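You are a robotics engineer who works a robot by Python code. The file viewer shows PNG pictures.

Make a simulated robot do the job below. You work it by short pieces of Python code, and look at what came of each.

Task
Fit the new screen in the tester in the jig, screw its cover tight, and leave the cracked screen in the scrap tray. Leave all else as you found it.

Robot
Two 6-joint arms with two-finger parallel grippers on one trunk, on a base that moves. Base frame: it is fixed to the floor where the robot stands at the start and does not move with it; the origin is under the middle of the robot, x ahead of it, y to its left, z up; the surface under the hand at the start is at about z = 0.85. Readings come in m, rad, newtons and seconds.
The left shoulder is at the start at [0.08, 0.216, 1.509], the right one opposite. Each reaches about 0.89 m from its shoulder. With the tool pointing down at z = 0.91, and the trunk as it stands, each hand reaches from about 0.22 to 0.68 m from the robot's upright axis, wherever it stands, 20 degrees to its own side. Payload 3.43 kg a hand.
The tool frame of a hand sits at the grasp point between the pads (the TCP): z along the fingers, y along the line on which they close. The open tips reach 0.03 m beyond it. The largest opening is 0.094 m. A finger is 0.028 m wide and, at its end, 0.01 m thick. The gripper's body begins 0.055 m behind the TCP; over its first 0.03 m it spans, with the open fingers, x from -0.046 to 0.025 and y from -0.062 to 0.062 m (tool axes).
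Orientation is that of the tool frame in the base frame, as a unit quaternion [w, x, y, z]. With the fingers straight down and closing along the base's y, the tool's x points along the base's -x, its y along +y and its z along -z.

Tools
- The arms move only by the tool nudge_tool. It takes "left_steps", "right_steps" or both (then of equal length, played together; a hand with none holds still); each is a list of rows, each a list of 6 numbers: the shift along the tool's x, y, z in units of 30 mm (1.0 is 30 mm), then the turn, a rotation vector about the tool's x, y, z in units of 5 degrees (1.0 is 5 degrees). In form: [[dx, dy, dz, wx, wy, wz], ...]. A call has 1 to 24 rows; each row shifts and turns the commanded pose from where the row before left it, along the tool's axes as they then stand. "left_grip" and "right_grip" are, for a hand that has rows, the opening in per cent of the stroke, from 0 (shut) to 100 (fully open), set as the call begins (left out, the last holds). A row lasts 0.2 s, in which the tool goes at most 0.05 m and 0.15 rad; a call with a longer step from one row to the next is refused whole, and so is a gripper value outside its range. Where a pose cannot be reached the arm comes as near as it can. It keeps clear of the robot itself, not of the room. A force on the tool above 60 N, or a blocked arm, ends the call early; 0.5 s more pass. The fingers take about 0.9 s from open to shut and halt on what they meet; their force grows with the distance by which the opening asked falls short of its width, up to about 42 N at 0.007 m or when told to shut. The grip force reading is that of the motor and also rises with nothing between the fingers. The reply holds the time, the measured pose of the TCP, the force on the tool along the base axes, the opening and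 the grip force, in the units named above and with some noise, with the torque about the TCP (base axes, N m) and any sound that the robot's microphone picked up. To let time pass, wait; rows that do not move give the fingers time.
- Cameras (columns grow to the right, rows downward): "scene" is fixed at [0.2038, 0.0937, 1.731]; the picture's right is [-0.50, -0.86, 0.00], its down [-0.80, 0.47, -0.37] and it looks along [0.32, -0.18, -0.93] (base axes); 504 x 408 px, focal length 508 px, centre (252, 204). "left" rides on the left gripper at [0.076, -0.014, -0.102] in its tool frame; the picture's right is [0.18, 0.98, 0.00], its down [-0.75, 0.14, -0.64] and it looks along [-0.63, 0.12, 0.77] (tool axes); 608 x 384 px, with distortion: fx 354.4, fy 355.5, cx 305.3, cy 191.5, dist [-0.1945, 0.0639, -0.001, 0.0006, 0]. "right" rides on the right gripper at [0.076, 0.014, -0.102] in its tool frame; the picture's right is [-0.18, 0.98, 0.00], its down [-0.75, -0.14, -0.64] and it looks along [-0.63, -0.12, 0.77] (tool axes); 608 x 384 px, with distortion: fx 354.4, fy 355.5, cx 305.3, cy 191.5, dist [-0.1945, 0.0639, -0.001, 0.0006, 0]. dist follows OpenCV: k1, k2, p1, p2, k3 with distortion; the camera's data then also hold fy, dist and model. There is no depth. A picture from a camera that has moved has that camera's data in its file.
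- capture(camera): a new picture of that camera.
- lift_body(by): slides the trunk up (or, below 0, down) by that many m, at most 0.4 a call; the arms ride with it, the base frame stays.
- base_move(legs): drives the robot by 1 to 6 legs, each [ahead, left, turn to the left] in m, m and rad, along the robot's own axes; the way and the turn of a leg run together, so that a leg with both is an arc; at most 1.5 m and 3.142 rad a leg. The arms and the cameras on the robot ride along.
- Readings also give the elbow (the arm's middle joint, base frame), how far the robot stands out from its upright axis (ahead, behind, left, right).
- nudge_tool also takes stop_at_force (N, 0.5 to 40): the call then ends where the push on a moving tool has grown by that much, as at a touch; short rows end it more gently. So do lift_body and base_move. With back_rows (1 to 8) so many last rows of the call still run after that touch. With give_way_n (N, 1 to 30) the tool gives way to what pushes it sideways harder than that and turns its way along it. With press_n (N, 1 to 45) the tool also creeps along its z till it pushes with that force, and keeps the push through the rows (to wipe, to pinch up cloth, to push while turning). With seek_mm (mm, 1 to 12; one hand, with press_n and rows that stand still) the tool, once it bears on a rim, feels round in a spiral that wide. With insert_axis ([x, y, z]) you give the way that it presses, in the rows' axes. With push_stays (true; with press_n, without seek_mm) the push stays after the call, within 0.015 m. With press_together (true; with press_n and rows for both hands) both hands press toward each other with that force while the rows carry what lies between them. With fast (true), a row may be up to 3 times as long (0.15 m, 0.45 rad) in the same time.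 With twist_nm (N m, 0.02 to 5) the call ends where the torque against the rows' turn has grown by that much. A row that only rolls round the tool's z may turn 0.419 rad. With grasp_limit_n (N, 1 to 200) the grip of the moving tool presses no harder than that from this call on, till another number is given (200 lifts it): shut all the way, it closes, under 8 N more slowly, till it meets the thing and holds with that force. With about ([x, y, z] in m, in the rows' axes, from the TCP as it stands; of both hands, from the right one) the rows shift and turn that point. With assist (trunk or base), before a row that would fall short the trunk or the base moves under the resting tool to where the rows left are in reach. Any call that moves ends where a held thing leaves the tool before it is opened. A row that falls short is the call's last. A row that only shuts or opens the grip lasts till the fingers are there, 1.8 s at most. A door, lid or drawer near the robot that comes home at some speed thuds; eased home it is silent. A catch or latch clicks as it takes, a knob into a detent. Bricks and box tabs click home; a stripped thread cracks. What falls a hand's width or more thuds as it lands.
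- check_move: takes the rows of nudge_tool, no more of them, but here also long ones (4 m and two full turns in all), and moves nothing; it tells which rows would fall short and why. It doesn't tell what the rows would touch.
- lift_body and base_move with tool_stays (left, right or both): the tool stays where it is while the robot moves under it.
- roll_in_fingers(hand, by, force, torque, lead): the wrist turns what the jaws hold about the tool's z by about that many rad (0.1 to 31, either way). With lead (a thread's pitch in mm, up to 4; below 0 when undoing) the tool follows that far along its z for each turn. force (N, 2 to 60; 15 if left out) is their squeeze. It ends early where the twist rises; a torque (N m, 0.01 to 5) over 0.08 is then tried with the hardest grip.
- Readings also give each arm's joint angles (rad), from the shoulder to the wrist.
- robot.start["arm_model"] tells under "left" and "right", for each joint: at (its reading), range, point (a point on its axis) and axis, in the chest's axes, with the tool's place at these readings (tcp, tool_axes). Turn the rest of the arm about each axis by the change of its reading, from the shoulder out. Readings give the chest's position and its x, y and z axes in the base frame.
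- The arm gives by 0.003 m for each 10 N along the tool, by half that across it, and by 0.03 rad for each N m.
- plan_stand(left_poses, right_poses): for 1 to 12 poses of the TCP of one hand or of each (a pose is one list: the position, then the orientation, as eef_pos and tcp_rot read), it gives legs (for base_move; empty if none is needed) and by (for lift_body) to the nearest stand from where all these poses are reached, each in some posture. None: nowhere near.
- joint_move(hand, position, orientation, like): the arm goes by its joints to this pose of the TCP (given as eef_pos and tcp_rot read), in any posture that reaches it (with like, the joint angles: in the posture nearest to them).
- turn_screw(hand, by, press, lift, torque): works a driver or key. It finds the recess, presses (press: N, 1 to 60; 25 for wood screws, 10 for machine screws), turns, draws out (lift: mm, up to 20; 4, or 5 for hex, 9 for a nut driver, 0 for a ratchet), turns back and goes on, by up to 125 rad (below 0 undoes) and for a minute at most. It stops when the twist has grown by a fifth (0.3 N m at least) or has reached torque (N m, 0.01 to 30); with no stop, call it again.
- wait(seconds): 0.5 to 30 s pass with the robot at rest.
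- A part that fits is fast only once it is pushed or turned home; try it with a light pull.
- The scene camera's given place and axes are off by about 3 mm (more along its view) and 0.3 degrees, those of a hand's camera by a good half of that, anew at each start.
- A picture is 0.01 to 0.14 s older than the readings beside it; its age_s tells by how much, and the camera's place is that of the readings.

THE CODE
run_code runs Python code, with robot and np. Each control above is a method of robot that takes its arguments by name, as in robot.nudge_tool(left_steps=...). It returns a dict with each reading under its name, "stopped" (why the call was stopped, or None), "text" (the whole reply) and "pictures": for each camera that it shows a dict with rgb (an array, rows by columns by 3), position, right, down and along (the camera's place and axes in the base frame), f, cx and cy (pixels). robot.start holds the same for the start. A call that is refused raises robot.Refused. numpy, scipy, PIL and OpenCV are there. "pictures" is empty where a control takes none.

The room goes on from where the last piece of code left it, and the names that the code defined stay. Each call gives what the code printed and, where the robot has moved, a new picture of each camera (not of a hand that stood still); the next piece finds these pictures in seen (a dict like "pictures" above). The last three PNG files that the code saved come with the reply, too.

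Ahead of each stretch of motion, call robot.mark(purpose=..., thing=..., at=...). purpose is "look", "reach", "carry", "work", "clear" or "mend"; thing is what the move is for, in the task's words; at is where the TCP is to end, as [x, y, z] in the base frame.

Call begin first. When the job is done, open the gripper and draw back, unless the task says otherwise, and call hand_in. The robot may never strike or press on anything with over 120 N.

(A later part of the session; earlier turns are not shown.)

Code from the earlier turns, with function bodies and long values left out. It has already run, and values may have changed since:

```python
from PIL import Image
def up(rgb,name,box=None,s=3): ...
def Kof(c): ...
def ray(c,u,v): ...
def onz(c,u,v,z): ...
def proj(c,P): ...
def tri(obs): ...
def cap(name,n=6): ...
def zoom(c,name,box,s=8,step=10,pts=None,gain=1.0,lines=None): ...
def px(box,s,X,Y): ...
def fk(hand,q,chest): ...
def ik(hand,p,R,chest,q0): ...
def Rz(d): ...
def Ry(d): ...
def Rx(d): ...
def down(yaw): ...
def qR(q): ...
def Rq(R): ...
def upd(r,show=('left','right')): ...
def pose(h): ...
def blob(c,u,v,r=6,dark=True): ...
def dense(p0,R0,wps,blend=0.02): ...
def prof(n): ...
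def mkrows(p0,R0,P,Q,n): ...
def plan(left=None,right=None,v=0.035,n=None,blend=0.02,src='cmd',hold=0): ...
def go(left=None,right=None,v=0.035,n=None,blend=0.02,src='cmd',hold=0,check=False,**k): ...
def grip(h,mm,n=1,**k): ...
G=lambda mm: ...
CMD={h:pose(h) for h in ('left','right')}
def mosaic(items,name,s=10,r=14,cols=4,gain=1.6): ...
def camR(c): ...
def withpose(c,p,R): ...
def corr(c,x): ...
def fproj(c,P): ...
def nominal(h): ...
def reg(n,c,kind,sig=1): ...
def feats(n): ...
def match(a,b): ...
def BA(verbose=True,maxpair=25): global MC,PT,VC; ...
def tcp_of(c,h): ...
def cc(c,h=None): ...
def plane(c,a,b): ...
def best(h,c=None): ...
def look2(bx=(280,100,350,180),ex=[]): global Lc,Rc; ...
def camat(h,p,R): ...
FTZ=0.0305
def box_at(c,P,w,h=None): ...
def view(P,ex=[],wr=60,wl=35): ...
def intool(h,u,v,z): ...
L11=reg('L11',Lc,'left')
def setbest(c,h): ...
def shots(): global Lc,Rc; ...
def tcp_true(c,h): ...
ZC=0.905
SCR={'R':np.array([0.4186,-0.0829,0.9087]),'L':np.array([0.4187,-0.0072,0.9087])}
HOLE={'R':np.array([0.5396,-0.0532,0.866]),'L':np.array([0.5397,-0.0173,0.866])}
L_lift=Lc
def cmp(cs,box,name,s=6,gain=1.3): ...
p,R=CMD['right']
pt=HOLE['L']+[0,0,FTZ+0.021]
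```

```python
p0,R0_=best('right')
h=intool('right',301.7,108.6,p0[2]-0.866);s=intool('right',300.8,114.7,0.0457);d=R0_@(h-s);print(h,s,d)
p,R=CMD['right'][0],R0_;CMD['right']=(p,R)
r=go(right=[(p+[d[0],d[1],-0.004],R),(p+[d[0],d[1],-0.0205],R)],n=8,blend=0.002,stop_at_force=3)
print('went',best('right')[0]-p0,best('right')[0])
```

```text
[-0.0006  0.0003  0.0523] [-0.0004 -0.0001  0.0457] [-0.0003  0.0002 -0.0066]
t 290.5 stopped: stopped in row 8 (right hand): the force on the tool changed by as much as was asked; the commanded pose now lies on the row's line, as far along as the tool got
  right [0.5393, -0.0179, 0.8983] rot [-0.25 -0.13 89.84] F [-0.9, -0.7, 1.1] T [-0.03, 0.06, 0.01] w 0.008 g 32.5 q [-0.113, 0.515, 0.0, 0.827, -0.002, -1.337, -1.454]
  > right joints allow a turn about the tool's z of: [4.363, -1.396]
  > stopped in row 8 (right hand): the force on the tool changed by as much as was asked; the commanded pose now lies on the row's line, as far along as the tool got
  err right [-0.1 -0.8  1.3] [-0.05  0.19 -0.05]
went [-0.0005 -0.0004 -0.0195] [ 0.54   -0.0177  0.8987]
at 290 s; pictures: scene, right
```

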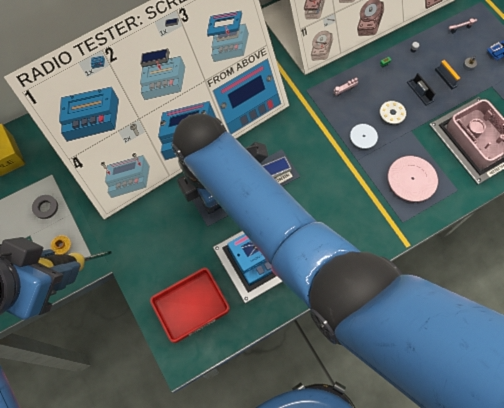

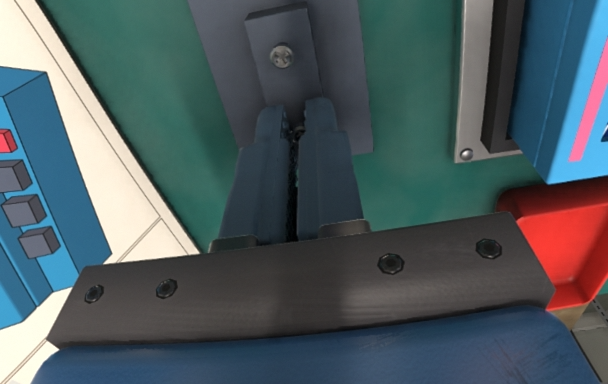

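```python
PUT_L=best('right');CMD['right']=PUT_L;p,R=PUT_L
def zline(c,u,v,xy):
    o,d=ray(c,u,v);t=((np.array(xy)-o[:2])@d[:2])/(d[:2]@d[:2]);return o+t*d
print('seam',zline(VC['R6'],346.5,85.6,PT['covNR'][:2]),zline(VC['R6'],270.3,108.2,PT['covFR'][:2]),'step',zline(VC['R6'],343.5,70,PT['covNR'][:2]))
COV=np.array([0.4192,-0.0450])
pt=np.r_[COV,ZC+FTZ+0.012]
robot.mark(purpose='clear',thing='left cover screw',at=(p+[0,0,0.03]).tolist())
grip('right',18,1)
robot.mark(purpose='reach',thing='cover',at=pt.tolist())
r=go(right=[(p+[0,0,0.03],R),((0.50,-0.028,0.962),down(90)),(pt+[0.005,0,0.012],down(90)),(pt,down(90))],v=0.03,blend=0.015,right_grip=G(70))
shots();R14=reg('R14',Rc,'right');print(best('right'))
zoom(Rc,'a.png',(180,0,430,250),4,20,pts=fproj(cc(Rc),np.array([PT[k] for k in ['covFL','covFR','covNR','covNL','winFR','winNL','winFL','winNR','star']])),gain=1.2)
```

```text
seam [ 0.3909 -0.089   0.8937] [ 0.446  -0.0889  0.894 ] step [ 0.3911 -0.089   0.8815]
t 291.1 stopped: None
  right [0.539, -0.0175, 0.8968] rot [-0.25 -0.13 89.84] F [0.2, 0.3, 0.4] T [-0.03, -0.01, 0.0] w 0.0177 g 0.0 q [-0.115, 0.511, 0.0, 0.831, -0.002, -1.337, -1.454]
  > left_mean force: [-0.11, 0.06, -0.63]
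  > right_mean force: [-0.04, -0.43, 0.58]
  > right joints allow a turn about the tool's z of: [4.363, -1.396]
t 293.0 stopped: None
  right [0.4205, -0.0464, 0.9459] rot [ 0.13 -0.13 89.84] F [-0.3, -0.3, -0.6] T [0.0, 0.0, -0.02] w 0.07 g 0.1 q [-0.075, 0.093, 0.0, 1.597, 0.003, -1.688, -1.494]
  > right joints allow a turn about the tool's z of: [4.363, -1.396]
  err right [ 1.3 -1.4 -1.6] [ 0.16 -0.   -0.16]
(array([ 0.42  , -0.0459,  0.9474]), array([[-0.0019, -1.    ,  0.0007],
       [-1.    ,  0.0019,  0.0027],
       [-0.0027, -0.0007, -1.    ]]))
at 293 s; pictures: scene, right, a.png
```

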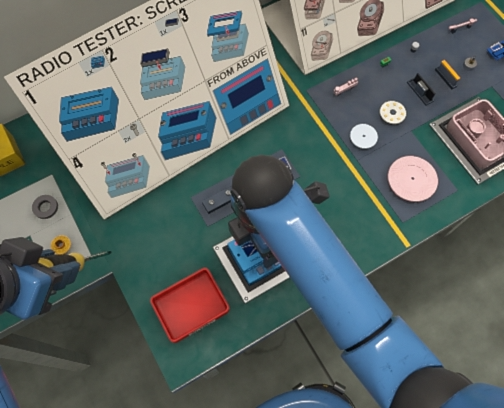

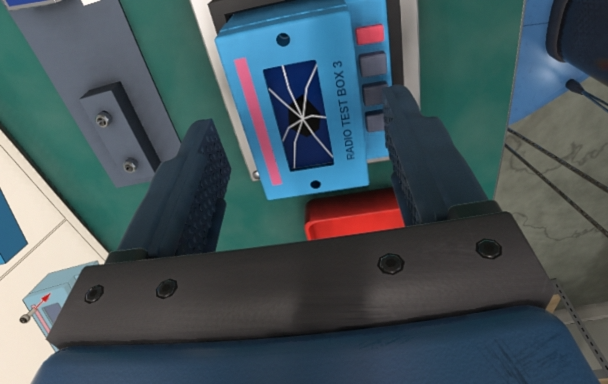

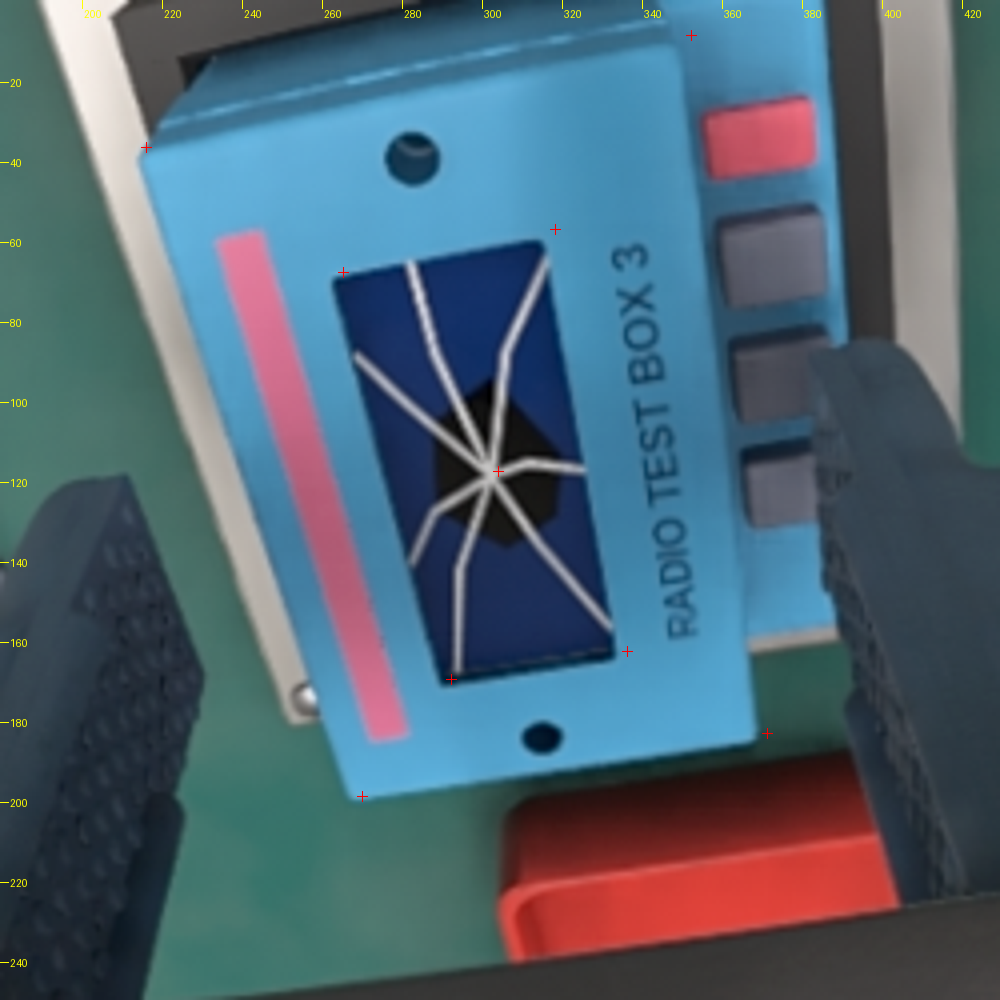

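```python
p0,R0_=best('right')
hR=intool('right',*blob(Rc,282.6,39,10),p0[2]-ZC);hL=intool('right',*blob(Rc,315,183.8,8),p0[2]-ZC)
print(hR,hL,(hR+hL)/2,np.linalg.norm(hR-hL),np.degrees(np.arctan2(*(hR-hL)[1::-1])))
m=(hR+hL)/2;d=R0_@[m[0],m[1],0];ang=np.degrees(np.arctan2(*(hR-hL)[1::-1]))
p,R=CMD['right'];Rg=R@Rz(ang)
pt=p+[d[0],d[1],0.9275-p0[2]]
robot.mark(purpose='reach',thing='cover',at=pt.tolist())
r=go(right=[(pt,Rg)],n=4,stop_at_force=4,right_grip=G(66))
if not r['stopped']:
    r=grip('right',0,1,grasp_limit_n=22)
    COV_G=best('right');COV_C=CMD['right'];shots();R15=Rc;L15=Lc;print(COV_G)
    robot.mark(purpose='carry',thing='cover',at=[0.42,-0.20,0.884])
    r=go(right=[(pt+[0,0,0.028],Rg)],n=5)
    shots();cmp([L11,L15,Lc],(50,0,150,125),'b.png',4)
```

```text
[ 0.0364 -0.0002  0.0424] [-0.0398 -0.0001  0.0424] [-0.0017 -0.0002  0.0424] 0.07611635952074144 -0.1227597918095768
t 294.4 stopped: None
  right [0.4196, -0.0437, 0.9275] rot [ 0.25  0.13 90.16] F [-1.5, 0.7, 0.7] T [0.02, 0.02, -0.01] w 0.0662 g 0.1 q [-0.08, 0.094, 0.0, 1.534, 0.003, -1.632, -1.494]
  > right joints allow a turn about the tool's z of: [4.363, -1.396]
  err right [ 0.2 -0.4 -0.1] [0.08 0.24 0.04]
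t 295.6 stopped: None
  right [0.4196, -0.0437, 0.9274] rot [ 0.25  0.13 90.16] F [-0.5, 0.1, -0.4] T [0.02, 0.02, 0.03] w 0.0553 g 20.2 q [-0.08, 0.096, 0.0, 1.532, 0.003, -1.632, -1.494]
  > left_mean force: [-0.14, 0.14, -1.08]
  > right_mean force: [0.22, -0.18, 0.25]
  > right joints allow a turn about the tool's z of: [4.363, -1.396]
(array([ 0.4199, -0.043 ,  0.9281]), array([[ 0.0038, -1.    , -0.0041],
       [-1.    , -0.0038,  0.0024],
       [-0.0024,  0.0041, -1.    ]]))
t 297.1 stopped: None
  right [0.4193, -0.0435, 0.9544] rot [ 0.25  0.   90.16] F [-0.1, 0.0, -0.6] T [0.03, 0.01, 0.02] w 0.0553 g 20.4 q [-0.082, 0.094, 0.0, 1.618, 0.003, -1.716, -1.492]
  > right joints allow a turn about the tool's z of: [4.363, -1.396]
  err right [-0.1 -0.2 -1.2] [0.16 0.16 0.04]
at 297 s; pictures: scene, right, b.png
```

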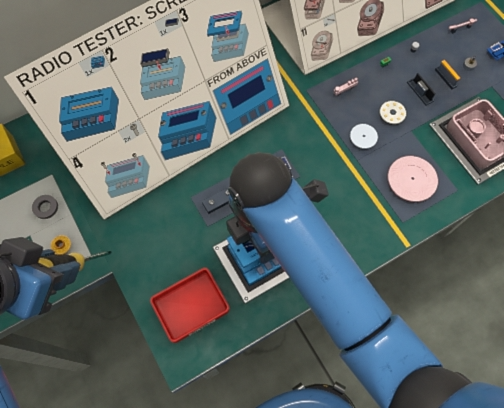

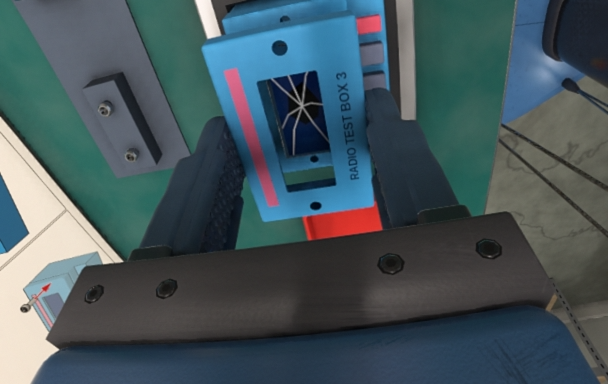

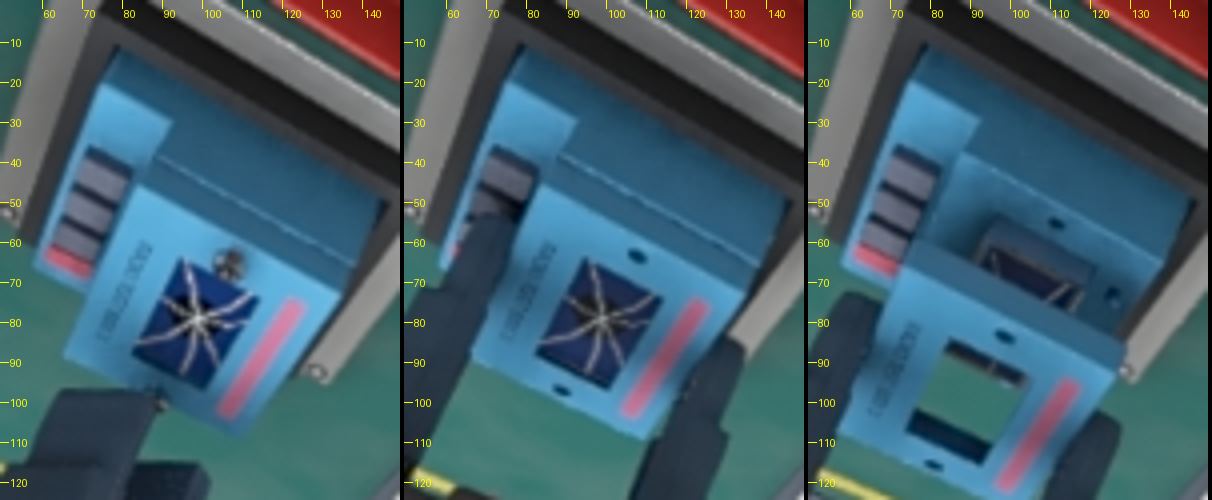

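```python
p,R=CMD['right']
CP=np.array([0.42,-0.185])
r=go(right=[((*CP,p[2]),R),((*CP,0.893),R)],v=0.03,blend=0.03)
r=go(right=[((*CP,0.881),R)],n=5,stop_at_force=3)
print(best('right'))
shots();R16=reg('R16',Rc,'right');L16=Lc;S16=cap('scene',10)
zoom(Lc,'a.png',(50,0,160,115),8);zoom(S16,'b.png',(205,205,315,310),8)
```

```text
t 299.3 stopped: None
  right [0.4199, -0.185, 0.8929] rot [ 0.25  0.   90.16] F [0.2, 1.0, 0.1] T [0.03, 0.0, 0.01] w 0.0553 g 19.7 q [0.274, 0.15, 0.0, 1.353, 0.002, -1.508, -1.85]
  > right joints allow a turn about the tool's z of: [4.712, -1.047]
  err right [-0.1 -0.  -0.1] [0.16 0.16 0.04]
t 301.0 stopped: stopped in row 5 (right hand): the force on the tool changed by as much as was asked; the commanded pose now lies on the row's line, as far along as the tool got
  right [0.42, -0.1854, 0.8836] rot [ 0.25  0.   90.16] F [-0.2, -1.1, 0.0] T [0.05, 0.01, 0.03] w 0.0553 g 19.9 q [0.276, 0.157, 0.0, 1.314, 0.002, -1.475, -1.85]
  > right joints allow a turn about the tool's z of: [4.712, -1.047]
  > stopped in row 5 (right hand): the force on the tool changed by as much as was asked; the commanded pose now lies on the row's line, as far along as the tool got
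  err right [ 0.  -0.4  2.6] [0.16 0.16 0.04]
(array([ 0.4201, -0.1852,  0.8842]), array([[ 0.0034, -1.    , -0.0032],
       [-1.    , -0.0034,  0.0031],
       [-0.0032,  0.0032, -1.    ]]))
at 301 s; pictures: scene, right, a.png, b.png
```

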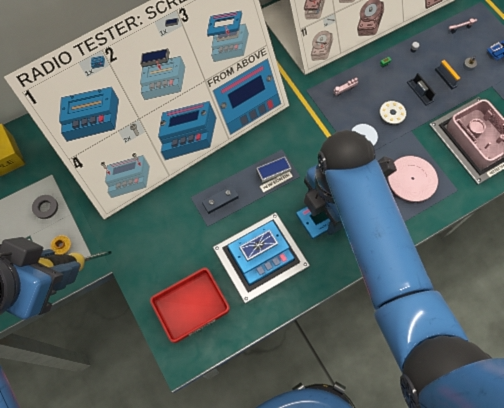

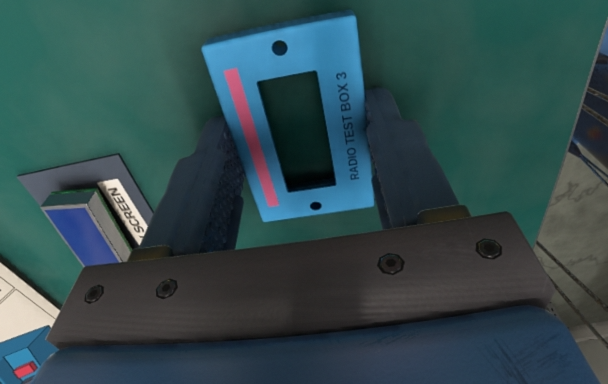

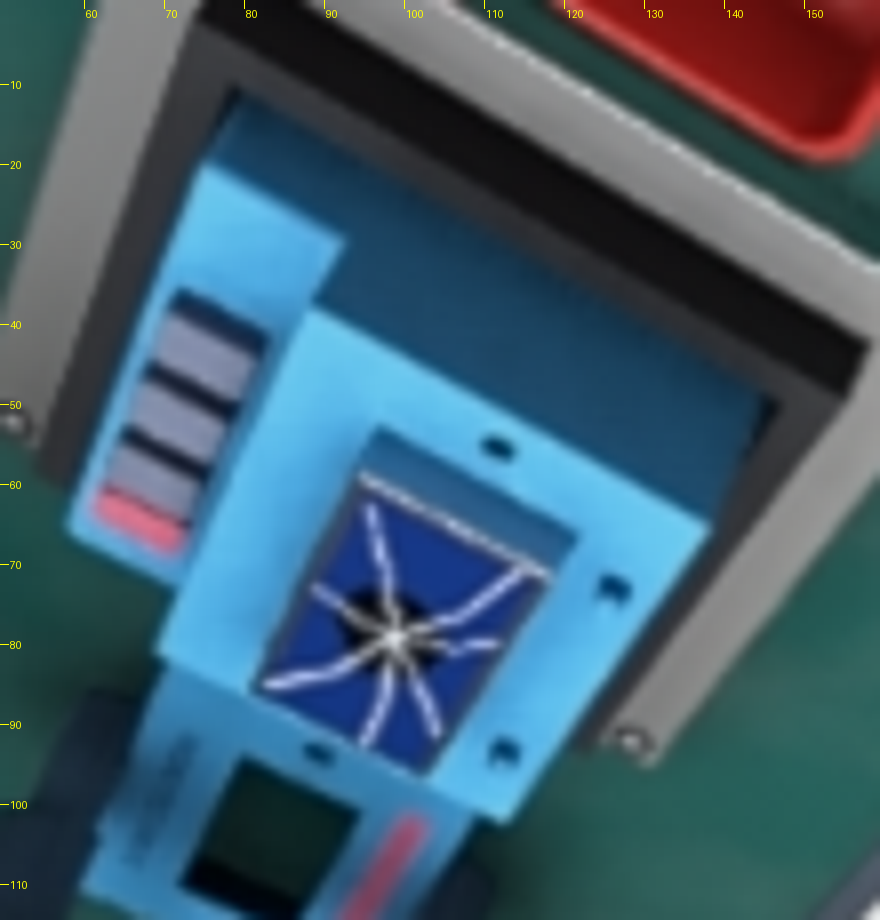

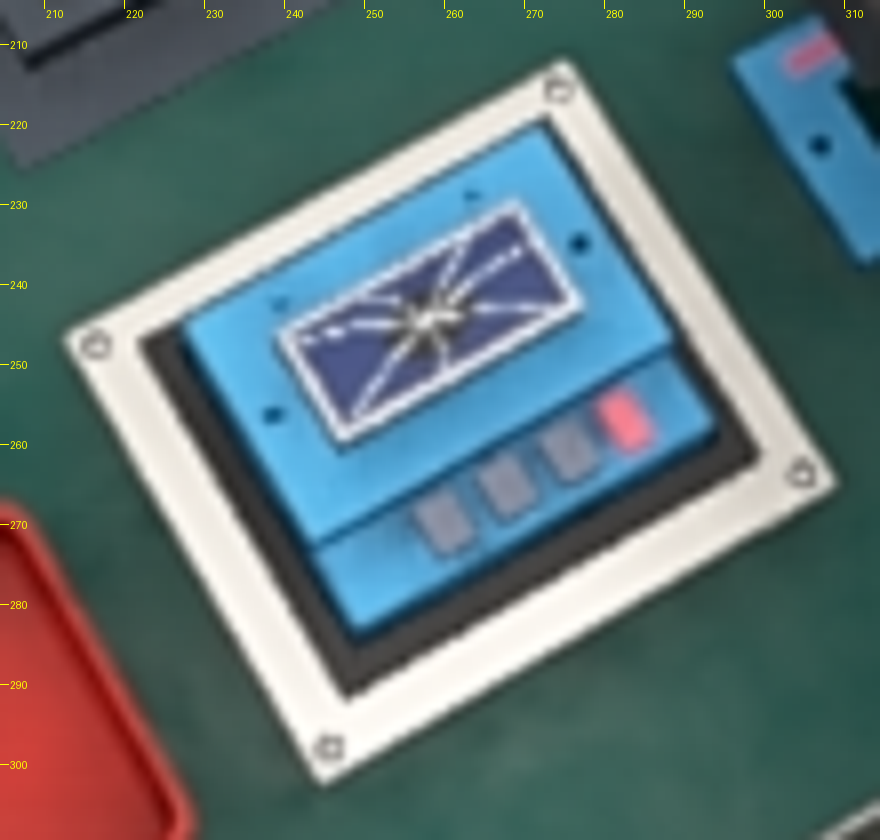

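```python
COV_PUT=best('right');CMD['right']=(COV_PUT[0],CMD['right'][1]);p,R=CMD['right']
robot.mark(purpose='clear',thing='cover',at=(p+[0,0,0.06]).tolist())
grip('right',66,1)
pt=np.array([0.4195,-0.0442,0.9025+FTZ+0.012])
robot.mark(purpose='reach',thing='cracked screen',at=pt.tolist())
r=go(right=[(p+[0,0,0.035],R),((0.42,-0.145,0.955),R),(pt+[0,-0.01,0.01],R),(pt,R)],v=0.03,blend=0.02)
shots();R17=reg('R17',Rc,'right');print(best('right'))
zoom(Rc,'a.png',(180,0,430,250),4,20,gain=1.2)
```

```text
t 301.8 stopped: None
  right [0.4203, -0.1854, 0.8831] rot [ 0.25  0.   90.16] F [0.2, 0.0, -1.1] T [0.01, 0.04, -0.04] w 0.0661 g 0.1 q [0.276, 0.157, 0.0, 1.312, 0.002, -1.473, -1.85]
  > left_mean force: [0.2, -0.06, -0.71]
  > right_mean force: [-0.16, 0.12, 0.71]
  > right joints allow a turn about the tool's z of: [4.712, -1.047]
t 304.0 stopped: None
  right [0.4183, -0.0443, 0.9428] rot [ 0.25  0.13 90.16] F [-0.4, 0.5, 0.9] T [0.02, -0.02, 0.0] w 0.0661 g 0.0 q [-0.079, 0.091, 0.0, 1.588, 0.002, -1.682, -1.496]
  > right joints allow a turn about the tool's z of: [4.363, -1.396]
  err right [-1.2 -0.1 -2.2] [-0.08  0.08  0.  ]
(array([ 0.4187, -0.0441,  0.944 ]), array([[ 0.0035, -1.    , -0.0042],
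       [-1.    , -0.0035,  0.0013],
       [-0.0014,  0.0042, -1.    ]]))
at 304 s; pictures: scene, right, a.png
```

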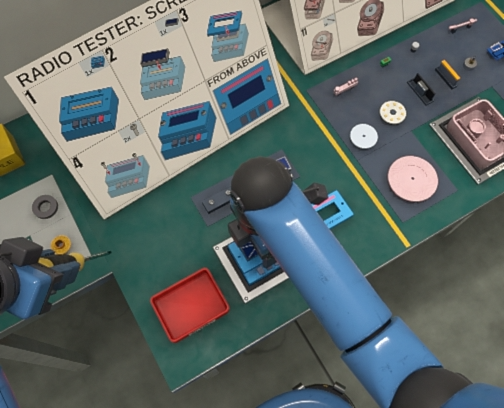

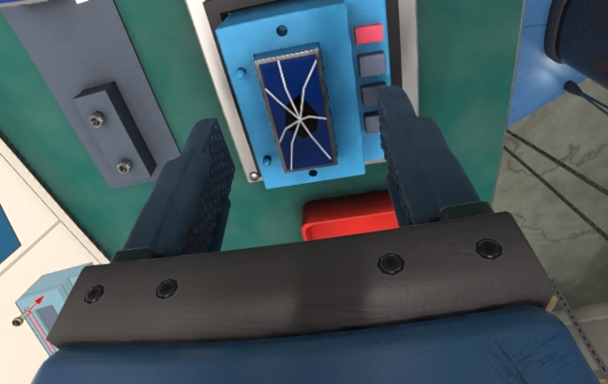

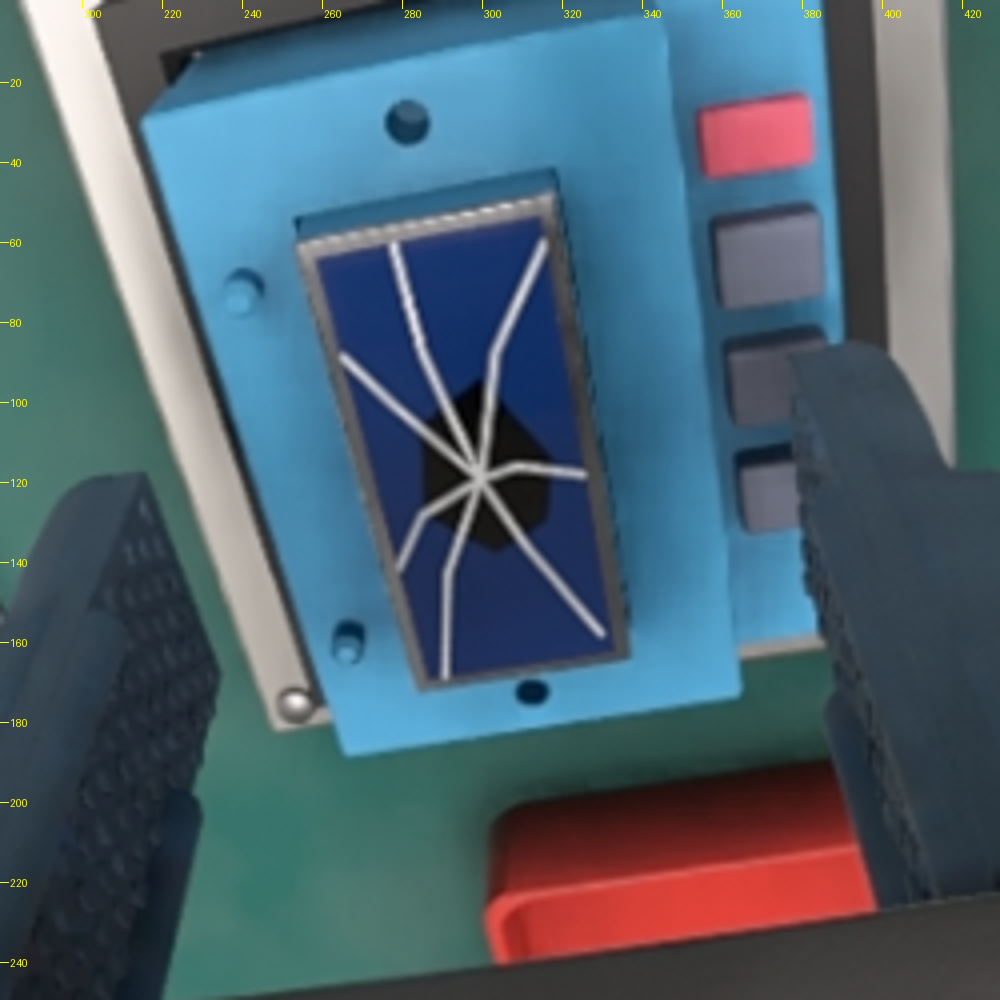

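```python
def rect(cs,z):
    P=np.array([intool('right',u,v,z) for u,v in cs]) # FR,NR,NL,FL
    m=P.mean(0);a=(P[0]+P[1]-P[2]-P[3])/2;b=(P[1]+P[2]-P[0]-P[3])/2
    ang=np.degrees(np.arctan2(a[1],a[0]));print('centre',m,'size',np.linalg.norm(a),np.linalg.norm(b),'ang',ang,np.degrees(np.arctan2(-b[0],b[1])));return m,ang
p0,R0_=best('right')
m,ang=rect([(253.6,59.9),(317.6,47.3),(336.8,163.6),(283.9,172.3)],p0[2]-0.9025)
hR=intool('right',*blob(Rc,281.3,29.8,9),p0[2]-0.894);hL=intool('right',*blob(Rc,312.6,172.4,5),p0[2]-0.894);print((hR+hL)/2,np.linalg.norm(hR-hL),np.degrees(np.arctan2(*(hR-hL)[1::-1])))
d=R0_@[m[0],m[1],0]
p,R=CMD['right'];Rg=R@Rz(ang)
pt=p+[d[0],d[1],0.9262-p0[2]]
r=go(right=[(pt,Rg)],n=4,stop_at_force=4,right_grip=G(42))
if not r['stopped']:
    r=grip('right',0,1,grasp_limit_n=18)
    SCN_G=best('right');SCN_C=CMD['right'];shots();R18=Rc;L18=Lc;print(SCN_G)
    robot.mark(purpose='carry',thing='cracked screen',at=[0.395,0.102,0.895])
    r=go(right=[(pt+[0,0,0.008],Rg)],n=3,stop_at_force=8)
    shots();cmp([L16,L18,Lc],(50,0,150,125),'b.png',4)
```

```text
centre [ 0.0012 -0.0006  0.0415] size 0.05890360853332504 0.026983890099695363 ang 0.35709043638914734 -0.32180367898988316
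[ 0.0005 -0.001   0.05  ] 0.07508416852699024 0.18019855380987834
t 305.3 stopped: None
  right [0.4192, -0.0461, 0.9247] rot [ 0.38  0.38 90.  ] F [0.4, -0.1, -0.4] T [0.02, 0.0, 0.02] w 0.0421 g 0.1 q [-0.075, 0.098, 0.0, 1.522, 0.003, -1.628, -1.494]
  > right joints allow a turn about the tool's z of: [4.363, -1.396]
  err right [-0.9 -0.7 -2.5] [-0.16  0.32  0.2 ]
t 306.4 stopped: None
  right [0.4192, -0.0449, 0.9254] rot [ 0.13  0.13 89.84] F [-1.1, 0.3, 1.0] T [0.03, 0.01, -0.02] w 0.0271 g 14.7 q [-0.079, 0.096, 0.0, 1.529, 0.0, -1.627, -1.491]
  > left_mean force: [0.3, 0.04, -0.84]
  > right_mean force: [0.05, -0.08, 0.43]
  > right joints allow a turn about the tool's z of: [4.363, -1.396]
(array([ 0.4191, -0.0446,  0.9269]), array([[-0.0023, -1.    , -0.0031],
       [-1.    ,  0.0023, -0.0002],
       [ 0.0002,  0.0031, -1.    ]]))
t 307.5 stopped: None
  right [0.4188, -0.0459, 0.9333] rot [ 0.13  0.13 89.84] F [0.1, -0.6, -0.3] T [-0.01, -0.01, 0.0] w 0.0271 g 15.3 q [-0.079, 0.094, 0.0, 1.555, 0.0, -1.653, -1.491]
  > right joints allow a turn about the tool's z of: [4.363, -1.396]
  err right [-1.3 -0.5 -1.9] [-0.16 -0.    0.03]
at 308 s; pictures: scene, right, b.png
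```

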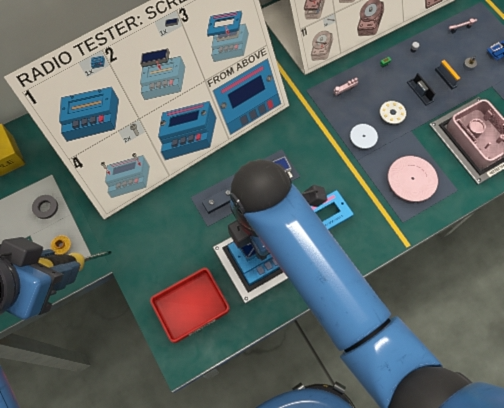

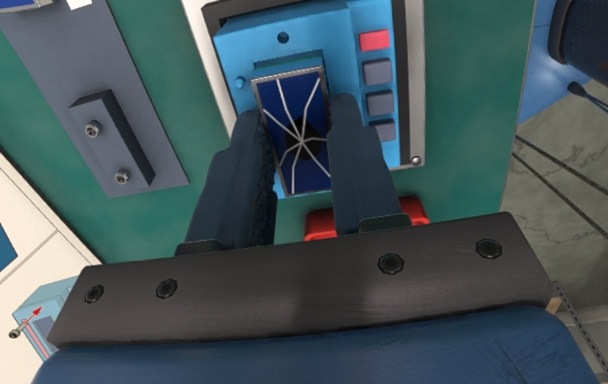

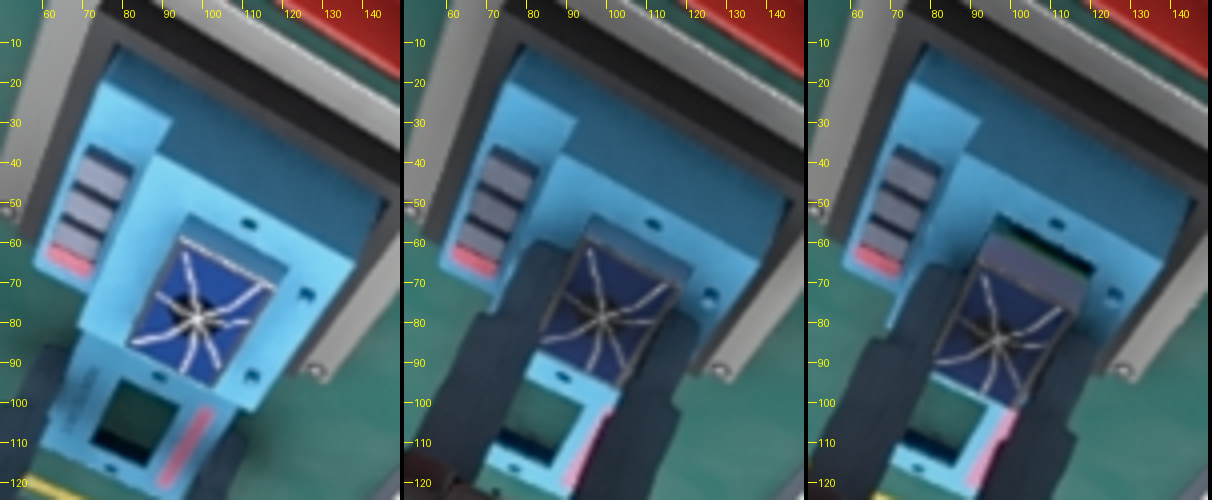

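```python
for a in [(149,298),(206,266),(231,310),(172,345)]: print('tray',onz(VC['S1'],*a,0.872))
p,R=CMD['right']
TP=np.array([0.394,0.101])
a=dict(right=[(p+[0,0,0.022],R),((*TP,0.957),R),((*TP,0.912),R)],v=0.03,blend=0.02)
go(**a,check=True)
r=go(**a)
shots();zoom(Lc,'a.png',(50,0,160,115),8);L19=Lc
S19=cap('scene',10);zoom(S19,'b.png',(135,205,315,350),6)
```

```text
tray [0.4377 0.1572 0.872 ]
tray [0.438  0.0479 0.872 ]
tray [0.3505 0.0477 0.872 ]
tray [0.3496 0.1586 0.872 ]
10 rows; every row is in reach
t 309.9 stopped: None
  right [0.3949, 0.0992, 0.9094] rot [ 0.13  0.13 89.84] F [0.4, 0.4, -0.6] T [0.01, 0.02, -0.03] w 0.0271 g 14.5 q [-0.452, 0.141, 0.0, 1.421, 0.0, -1.566, -1.117]
  > right joints allow a turn about the tool's z of: [4.014, -1.745]
  err right [ 0.9 -1.8 -2.6] [-0.16 -0.    0.03]
at 310 s; pictures: scene, right, a.png, b.png
```

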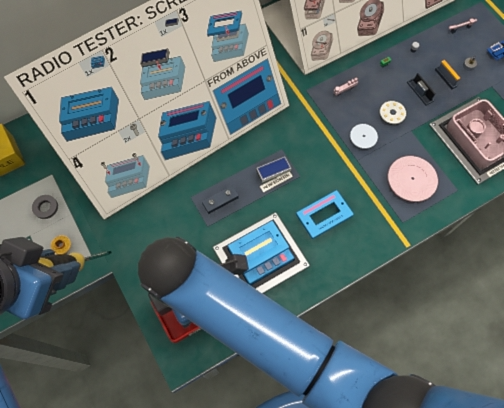

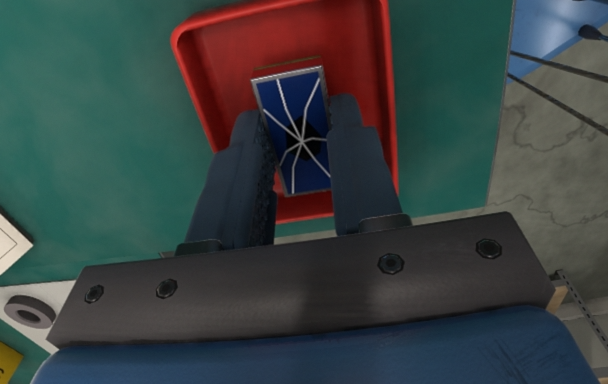

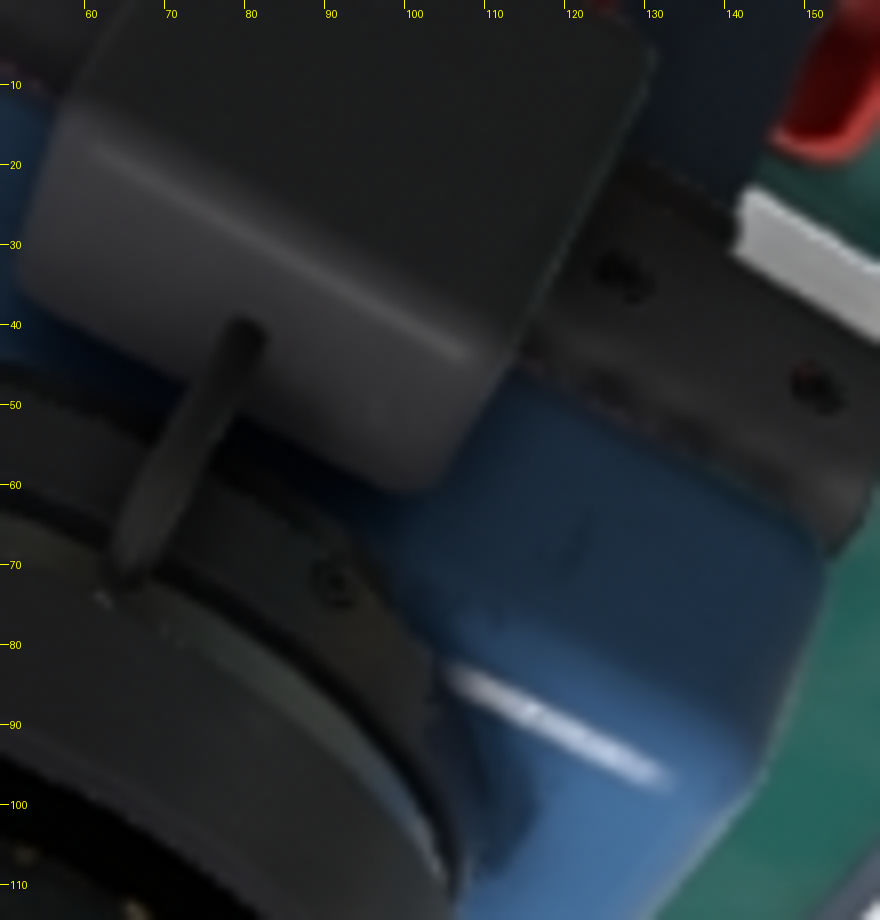

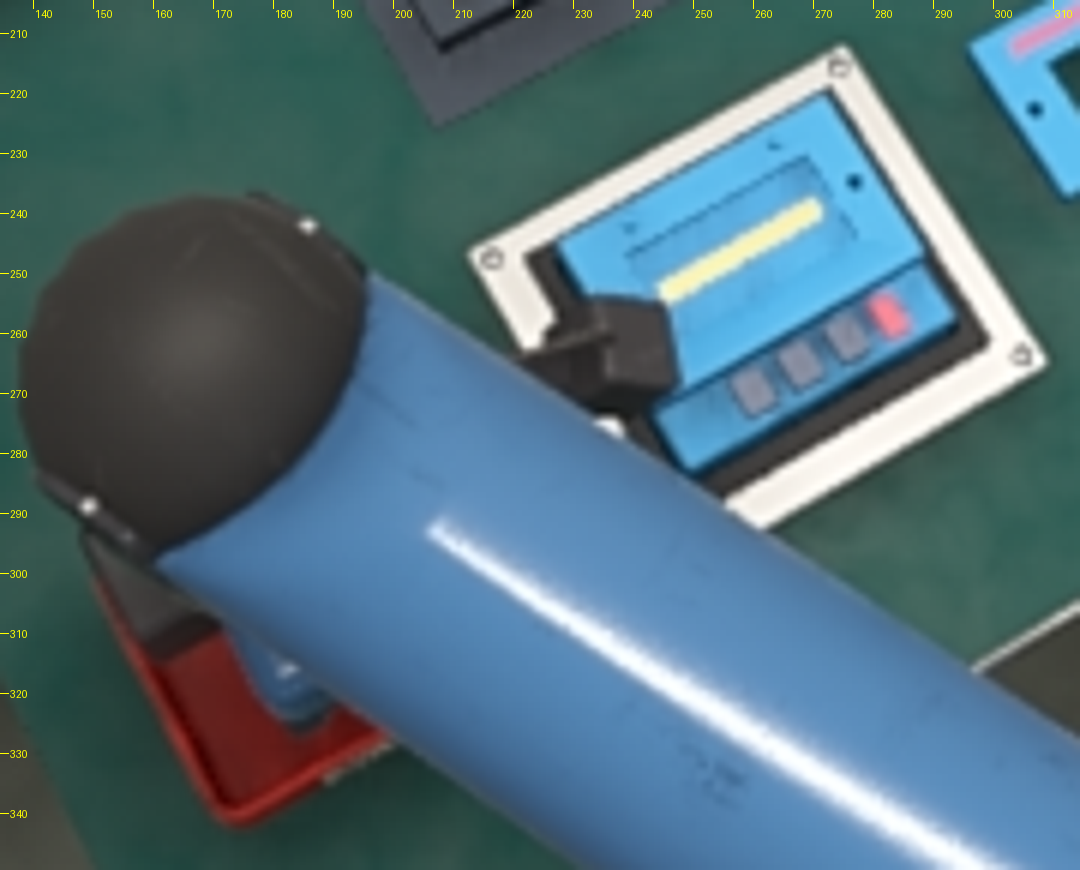

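```python
p,R=CMD['right']
r=go(right=[((*TP,0.886),R)],n=7,stop_at_force=3)
print(best('right'))
if r['stopped']:
    CMD['right']=best('right');p,R=CMD['right']
    robot.mark(purpose='clear',thing='cracked screen',at=(p+[0,0,0.06]).tolist())
    grip('right',40,1)
    NS=np.mean([PT[k] for k in ('scrFL','scrFR','scrNR','scrNL')],0);print(NS)
    pt=NS+[0,0,FTZ+0.010];Rn=down(84.3)
    robot.mark(purpose='reach',thing='new screen',at=pt.tolist())
    r=go(right=[(p+[0,0,0.055],R),((0.47,0.03,0.962),down(88)),(np.r_[NS[:2]+[-0.005,0.01],0.945],Rn),(pt,Rn)],v=0.035,blend=0.025)
    shots();R20=reg('R20',Rc,'right');print(best('right'))
    zoom(Rc,'a.png',(220,20,390,200),5,10,pts=fproj(cc(Rc),np.array([PT[k] for k in ('scrFL','scrFR','scrNR','scrNL')])),gain=1.2)
```

```text
t 311.8 stopped: stopped in row 7 (right hand): the force on the tool changed by as much as was asked; the commanded pose now lies on the row's line, as far along as the tool got
  right [0.3941, 0.0998, 0.889] rot [ 0.25  0.13 89.84] F [-0.4, -0.3, 1.1] T [0.02, 0.03, 0.01] w 0.0271 g 15.1 q [-0.45, 0.148, 0.0, 1.349, 0.003, -1.499, -1.119]
  > right joints allow a turn about the tool's z of: [4.014, -1.745]
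  > stopped in row 7 (right hand): the force on the tool changed by as much as was asked; the commanded pose now lies on the row's line, as far along as the tool got
  err right [ 0.1 -1.2  3. ] [-0.08  0.08  0.03]
(array([0.394 , 0.1006, 0.8907]), array([[-0.0018, -1.    , -0.0037],
       [-1.    ,  0.0018,  0.0014],
       [-0.0014,  0.0037, -1.    ]]))
t 312.6 stopped: None
  right [0.3943, 0.0998, 0.8886] rot [ 0.13  0.13 89.84] F [0.6, -0.1, -0.6] T [0.02, 0.02, 0.02] w 0.0403 g 0.1 q [-0.45, 0.148, 0.0, 1.347, 0.002, -1.497, -1.117]
  > left_mean force: [-0.08, 0.44, -0.97]
  > right_mean force: [0.11, 0.14, 0.63]
  > right joints allow a turn about the tool's z of: [4.014, -1.745]
[ 0.5404 -0.1498  0.871 ]
t 315.6 stopped: None
  right [0.5387, -0.1492, 0.9111] rot [ 0.25 -0.13 84.41] F [-1.4, 0.7, -0.5] T [-0.04, 0.03, -0.02] w 0.0403 g 0.0 q [0.145, 0.508, 0.0, 0.885, 0.003, -1.393, -1.618]
  > right joints allow a turn about the tool's z of: [4.538, -1.396]
  err right [-1.7  0.6 -0.4] [0.25 0.07 0.11]
(array([ 0.5394, -0.1493,  0.9122]), array([[-0.0976, -0.9952, -0.0003],
       [-0.9952,  0.0976,  0.0037],
       [-0.0037,  0.0007, -1.    ]]))
at 316 s; pictures: scene, right, a.png
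```

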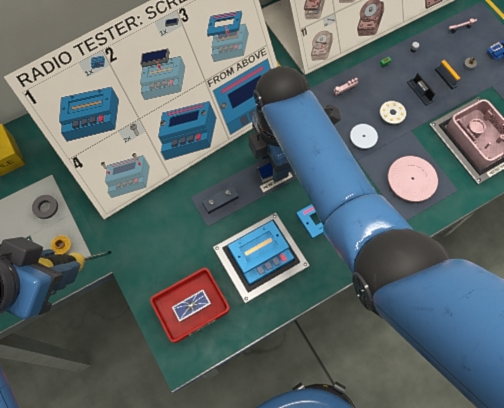

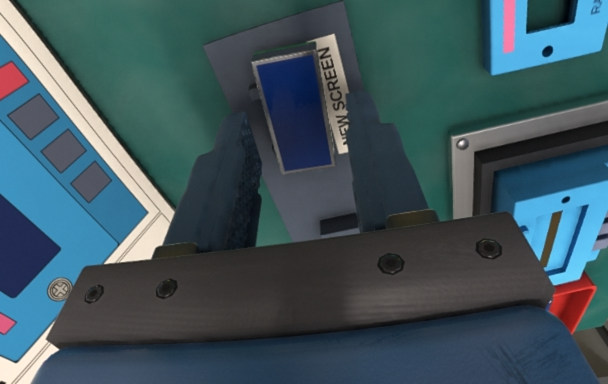

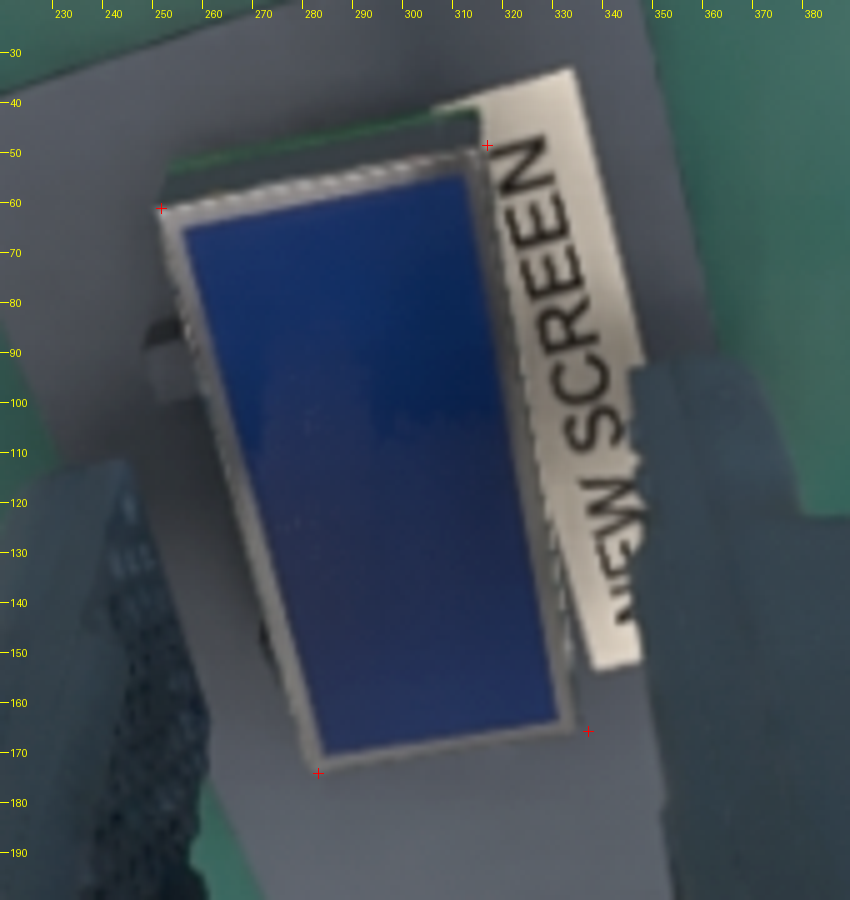

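```python
p0,R0_=best('right')
m,ang=rect([(250.5,61.3),(316.5,48.7),(335,165.8),(281.2,174.8)],p0[2]-0.871)
d=R0_@[m[0],m[1],0]
p,R=CMD['right'];Rg=R@Rz(ang)
pt=p+[d[0],d[1],0.8955-p0[2]]
r=go(right=[(pt,Rg)],n=4,stop_at_force=4)
if not r['stopped']:
    r=grip('right',0,1,grasp_limit_n=18)
    NEW_G=best('right');print(NEW_G)
    if 0.024<r['right_gripper_width']<0.03:
        CMD['right']=NEW_G;p,R=NEW_G
        pt=SCN_G[0]+[0,0,0.012];Rt=SCN_G[1]
        robot.mark(purpose='carry',thing='new screen',at=SCN_G[0].tolist())
        r=go(right=[(p+[0,0,0.04],R),((0.50,-0.11,0.958),down(87)),(pt+[0.005,-0.005,0.018],Rt),(pt,Rt)],v=0.03,blend=0.02)
        shots();R21=Rc;L21=Lc;print(best('right'))
        cmp([R18,Rc],(200,0,400,210),'a.png',4,1.2);cmp([L18,Lc],(50,0,150,125),'b.png',6)
```

```text
centre [ 0.0006 -0.0017  0.0412] size 0.05959851468341729 0.027687568638440248 ang 0.7416589665454622 -0.24680019365031147
t 316.8 stopped: None
  right [0.5415, -0.1508, 0.8938] rot [ 0.25  0.   83.35] F [-0.7, -0.2, -0.3] T [-0.02, -0.01, 0.02] w 0.0403 g 0.0 q [0.147, 0.546, 0.0, 0.761, 0.003, -1.309, -1.602]
  > right joints allow a turn about the tool's z of: [4.538, -1.396]
  err right [-0.5 -0.3 -1.1] [ 0.17  0.15 -0.21]
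t 318.1 stopped: None
  right [0.5417, -0.1506, 0.8941] rot [ 0.25  0.   83.35] F [-0.8, -0.8, 1.5] T [-0.03, 0.04, -0.02] w 0.0274 g 16.0 q [0.147, 0.55, 0.0, 0.754, 0.003, -1.307, -1.6]
  > left_mean force: [0.04, -0.07, -0.83]
  > right_mean force: [-0.13, 0.02, 0.26]
  > right joints allow a turn about the tool's z of: [4.538, -1.396]
(array([ 0.5417, -0.1504,  0.895 ]), array([[-0.1164, -0.9932, -0.0032],
       [-0.9932,  0.1164,  0.0037],
       [-0.0033,  0.0037, -1.    ]]))
t 320.5 stopped: None
  right [0.4168, -0.044, 0.9372] rot [-0.25 -0.13 90.  ] F [-0.1, -0.5, -0.2] T [-0.04, 0.03, -0.01] w 0.0274 g 16.2 q [-0.08, 0.082, 0.0, 1.578, -0.002, -1.656, -1.489]
  > right joints allow a turn about the tool's z of: [4.363, -1.396]
  err right [-2.3  0.6 -1.7] [-0.07 -0.42  0.13]
(array([ 0.4165, -0.0441,  0.9377]), array([[-0.0009, -1.    ,  0.0041],
       [-1.    ,  0.0008, -0.0013],
       [ 0.0013, -0.0041, -1.    ]]))
at 320 s; pictures: scene, right, a.png, b.png
```

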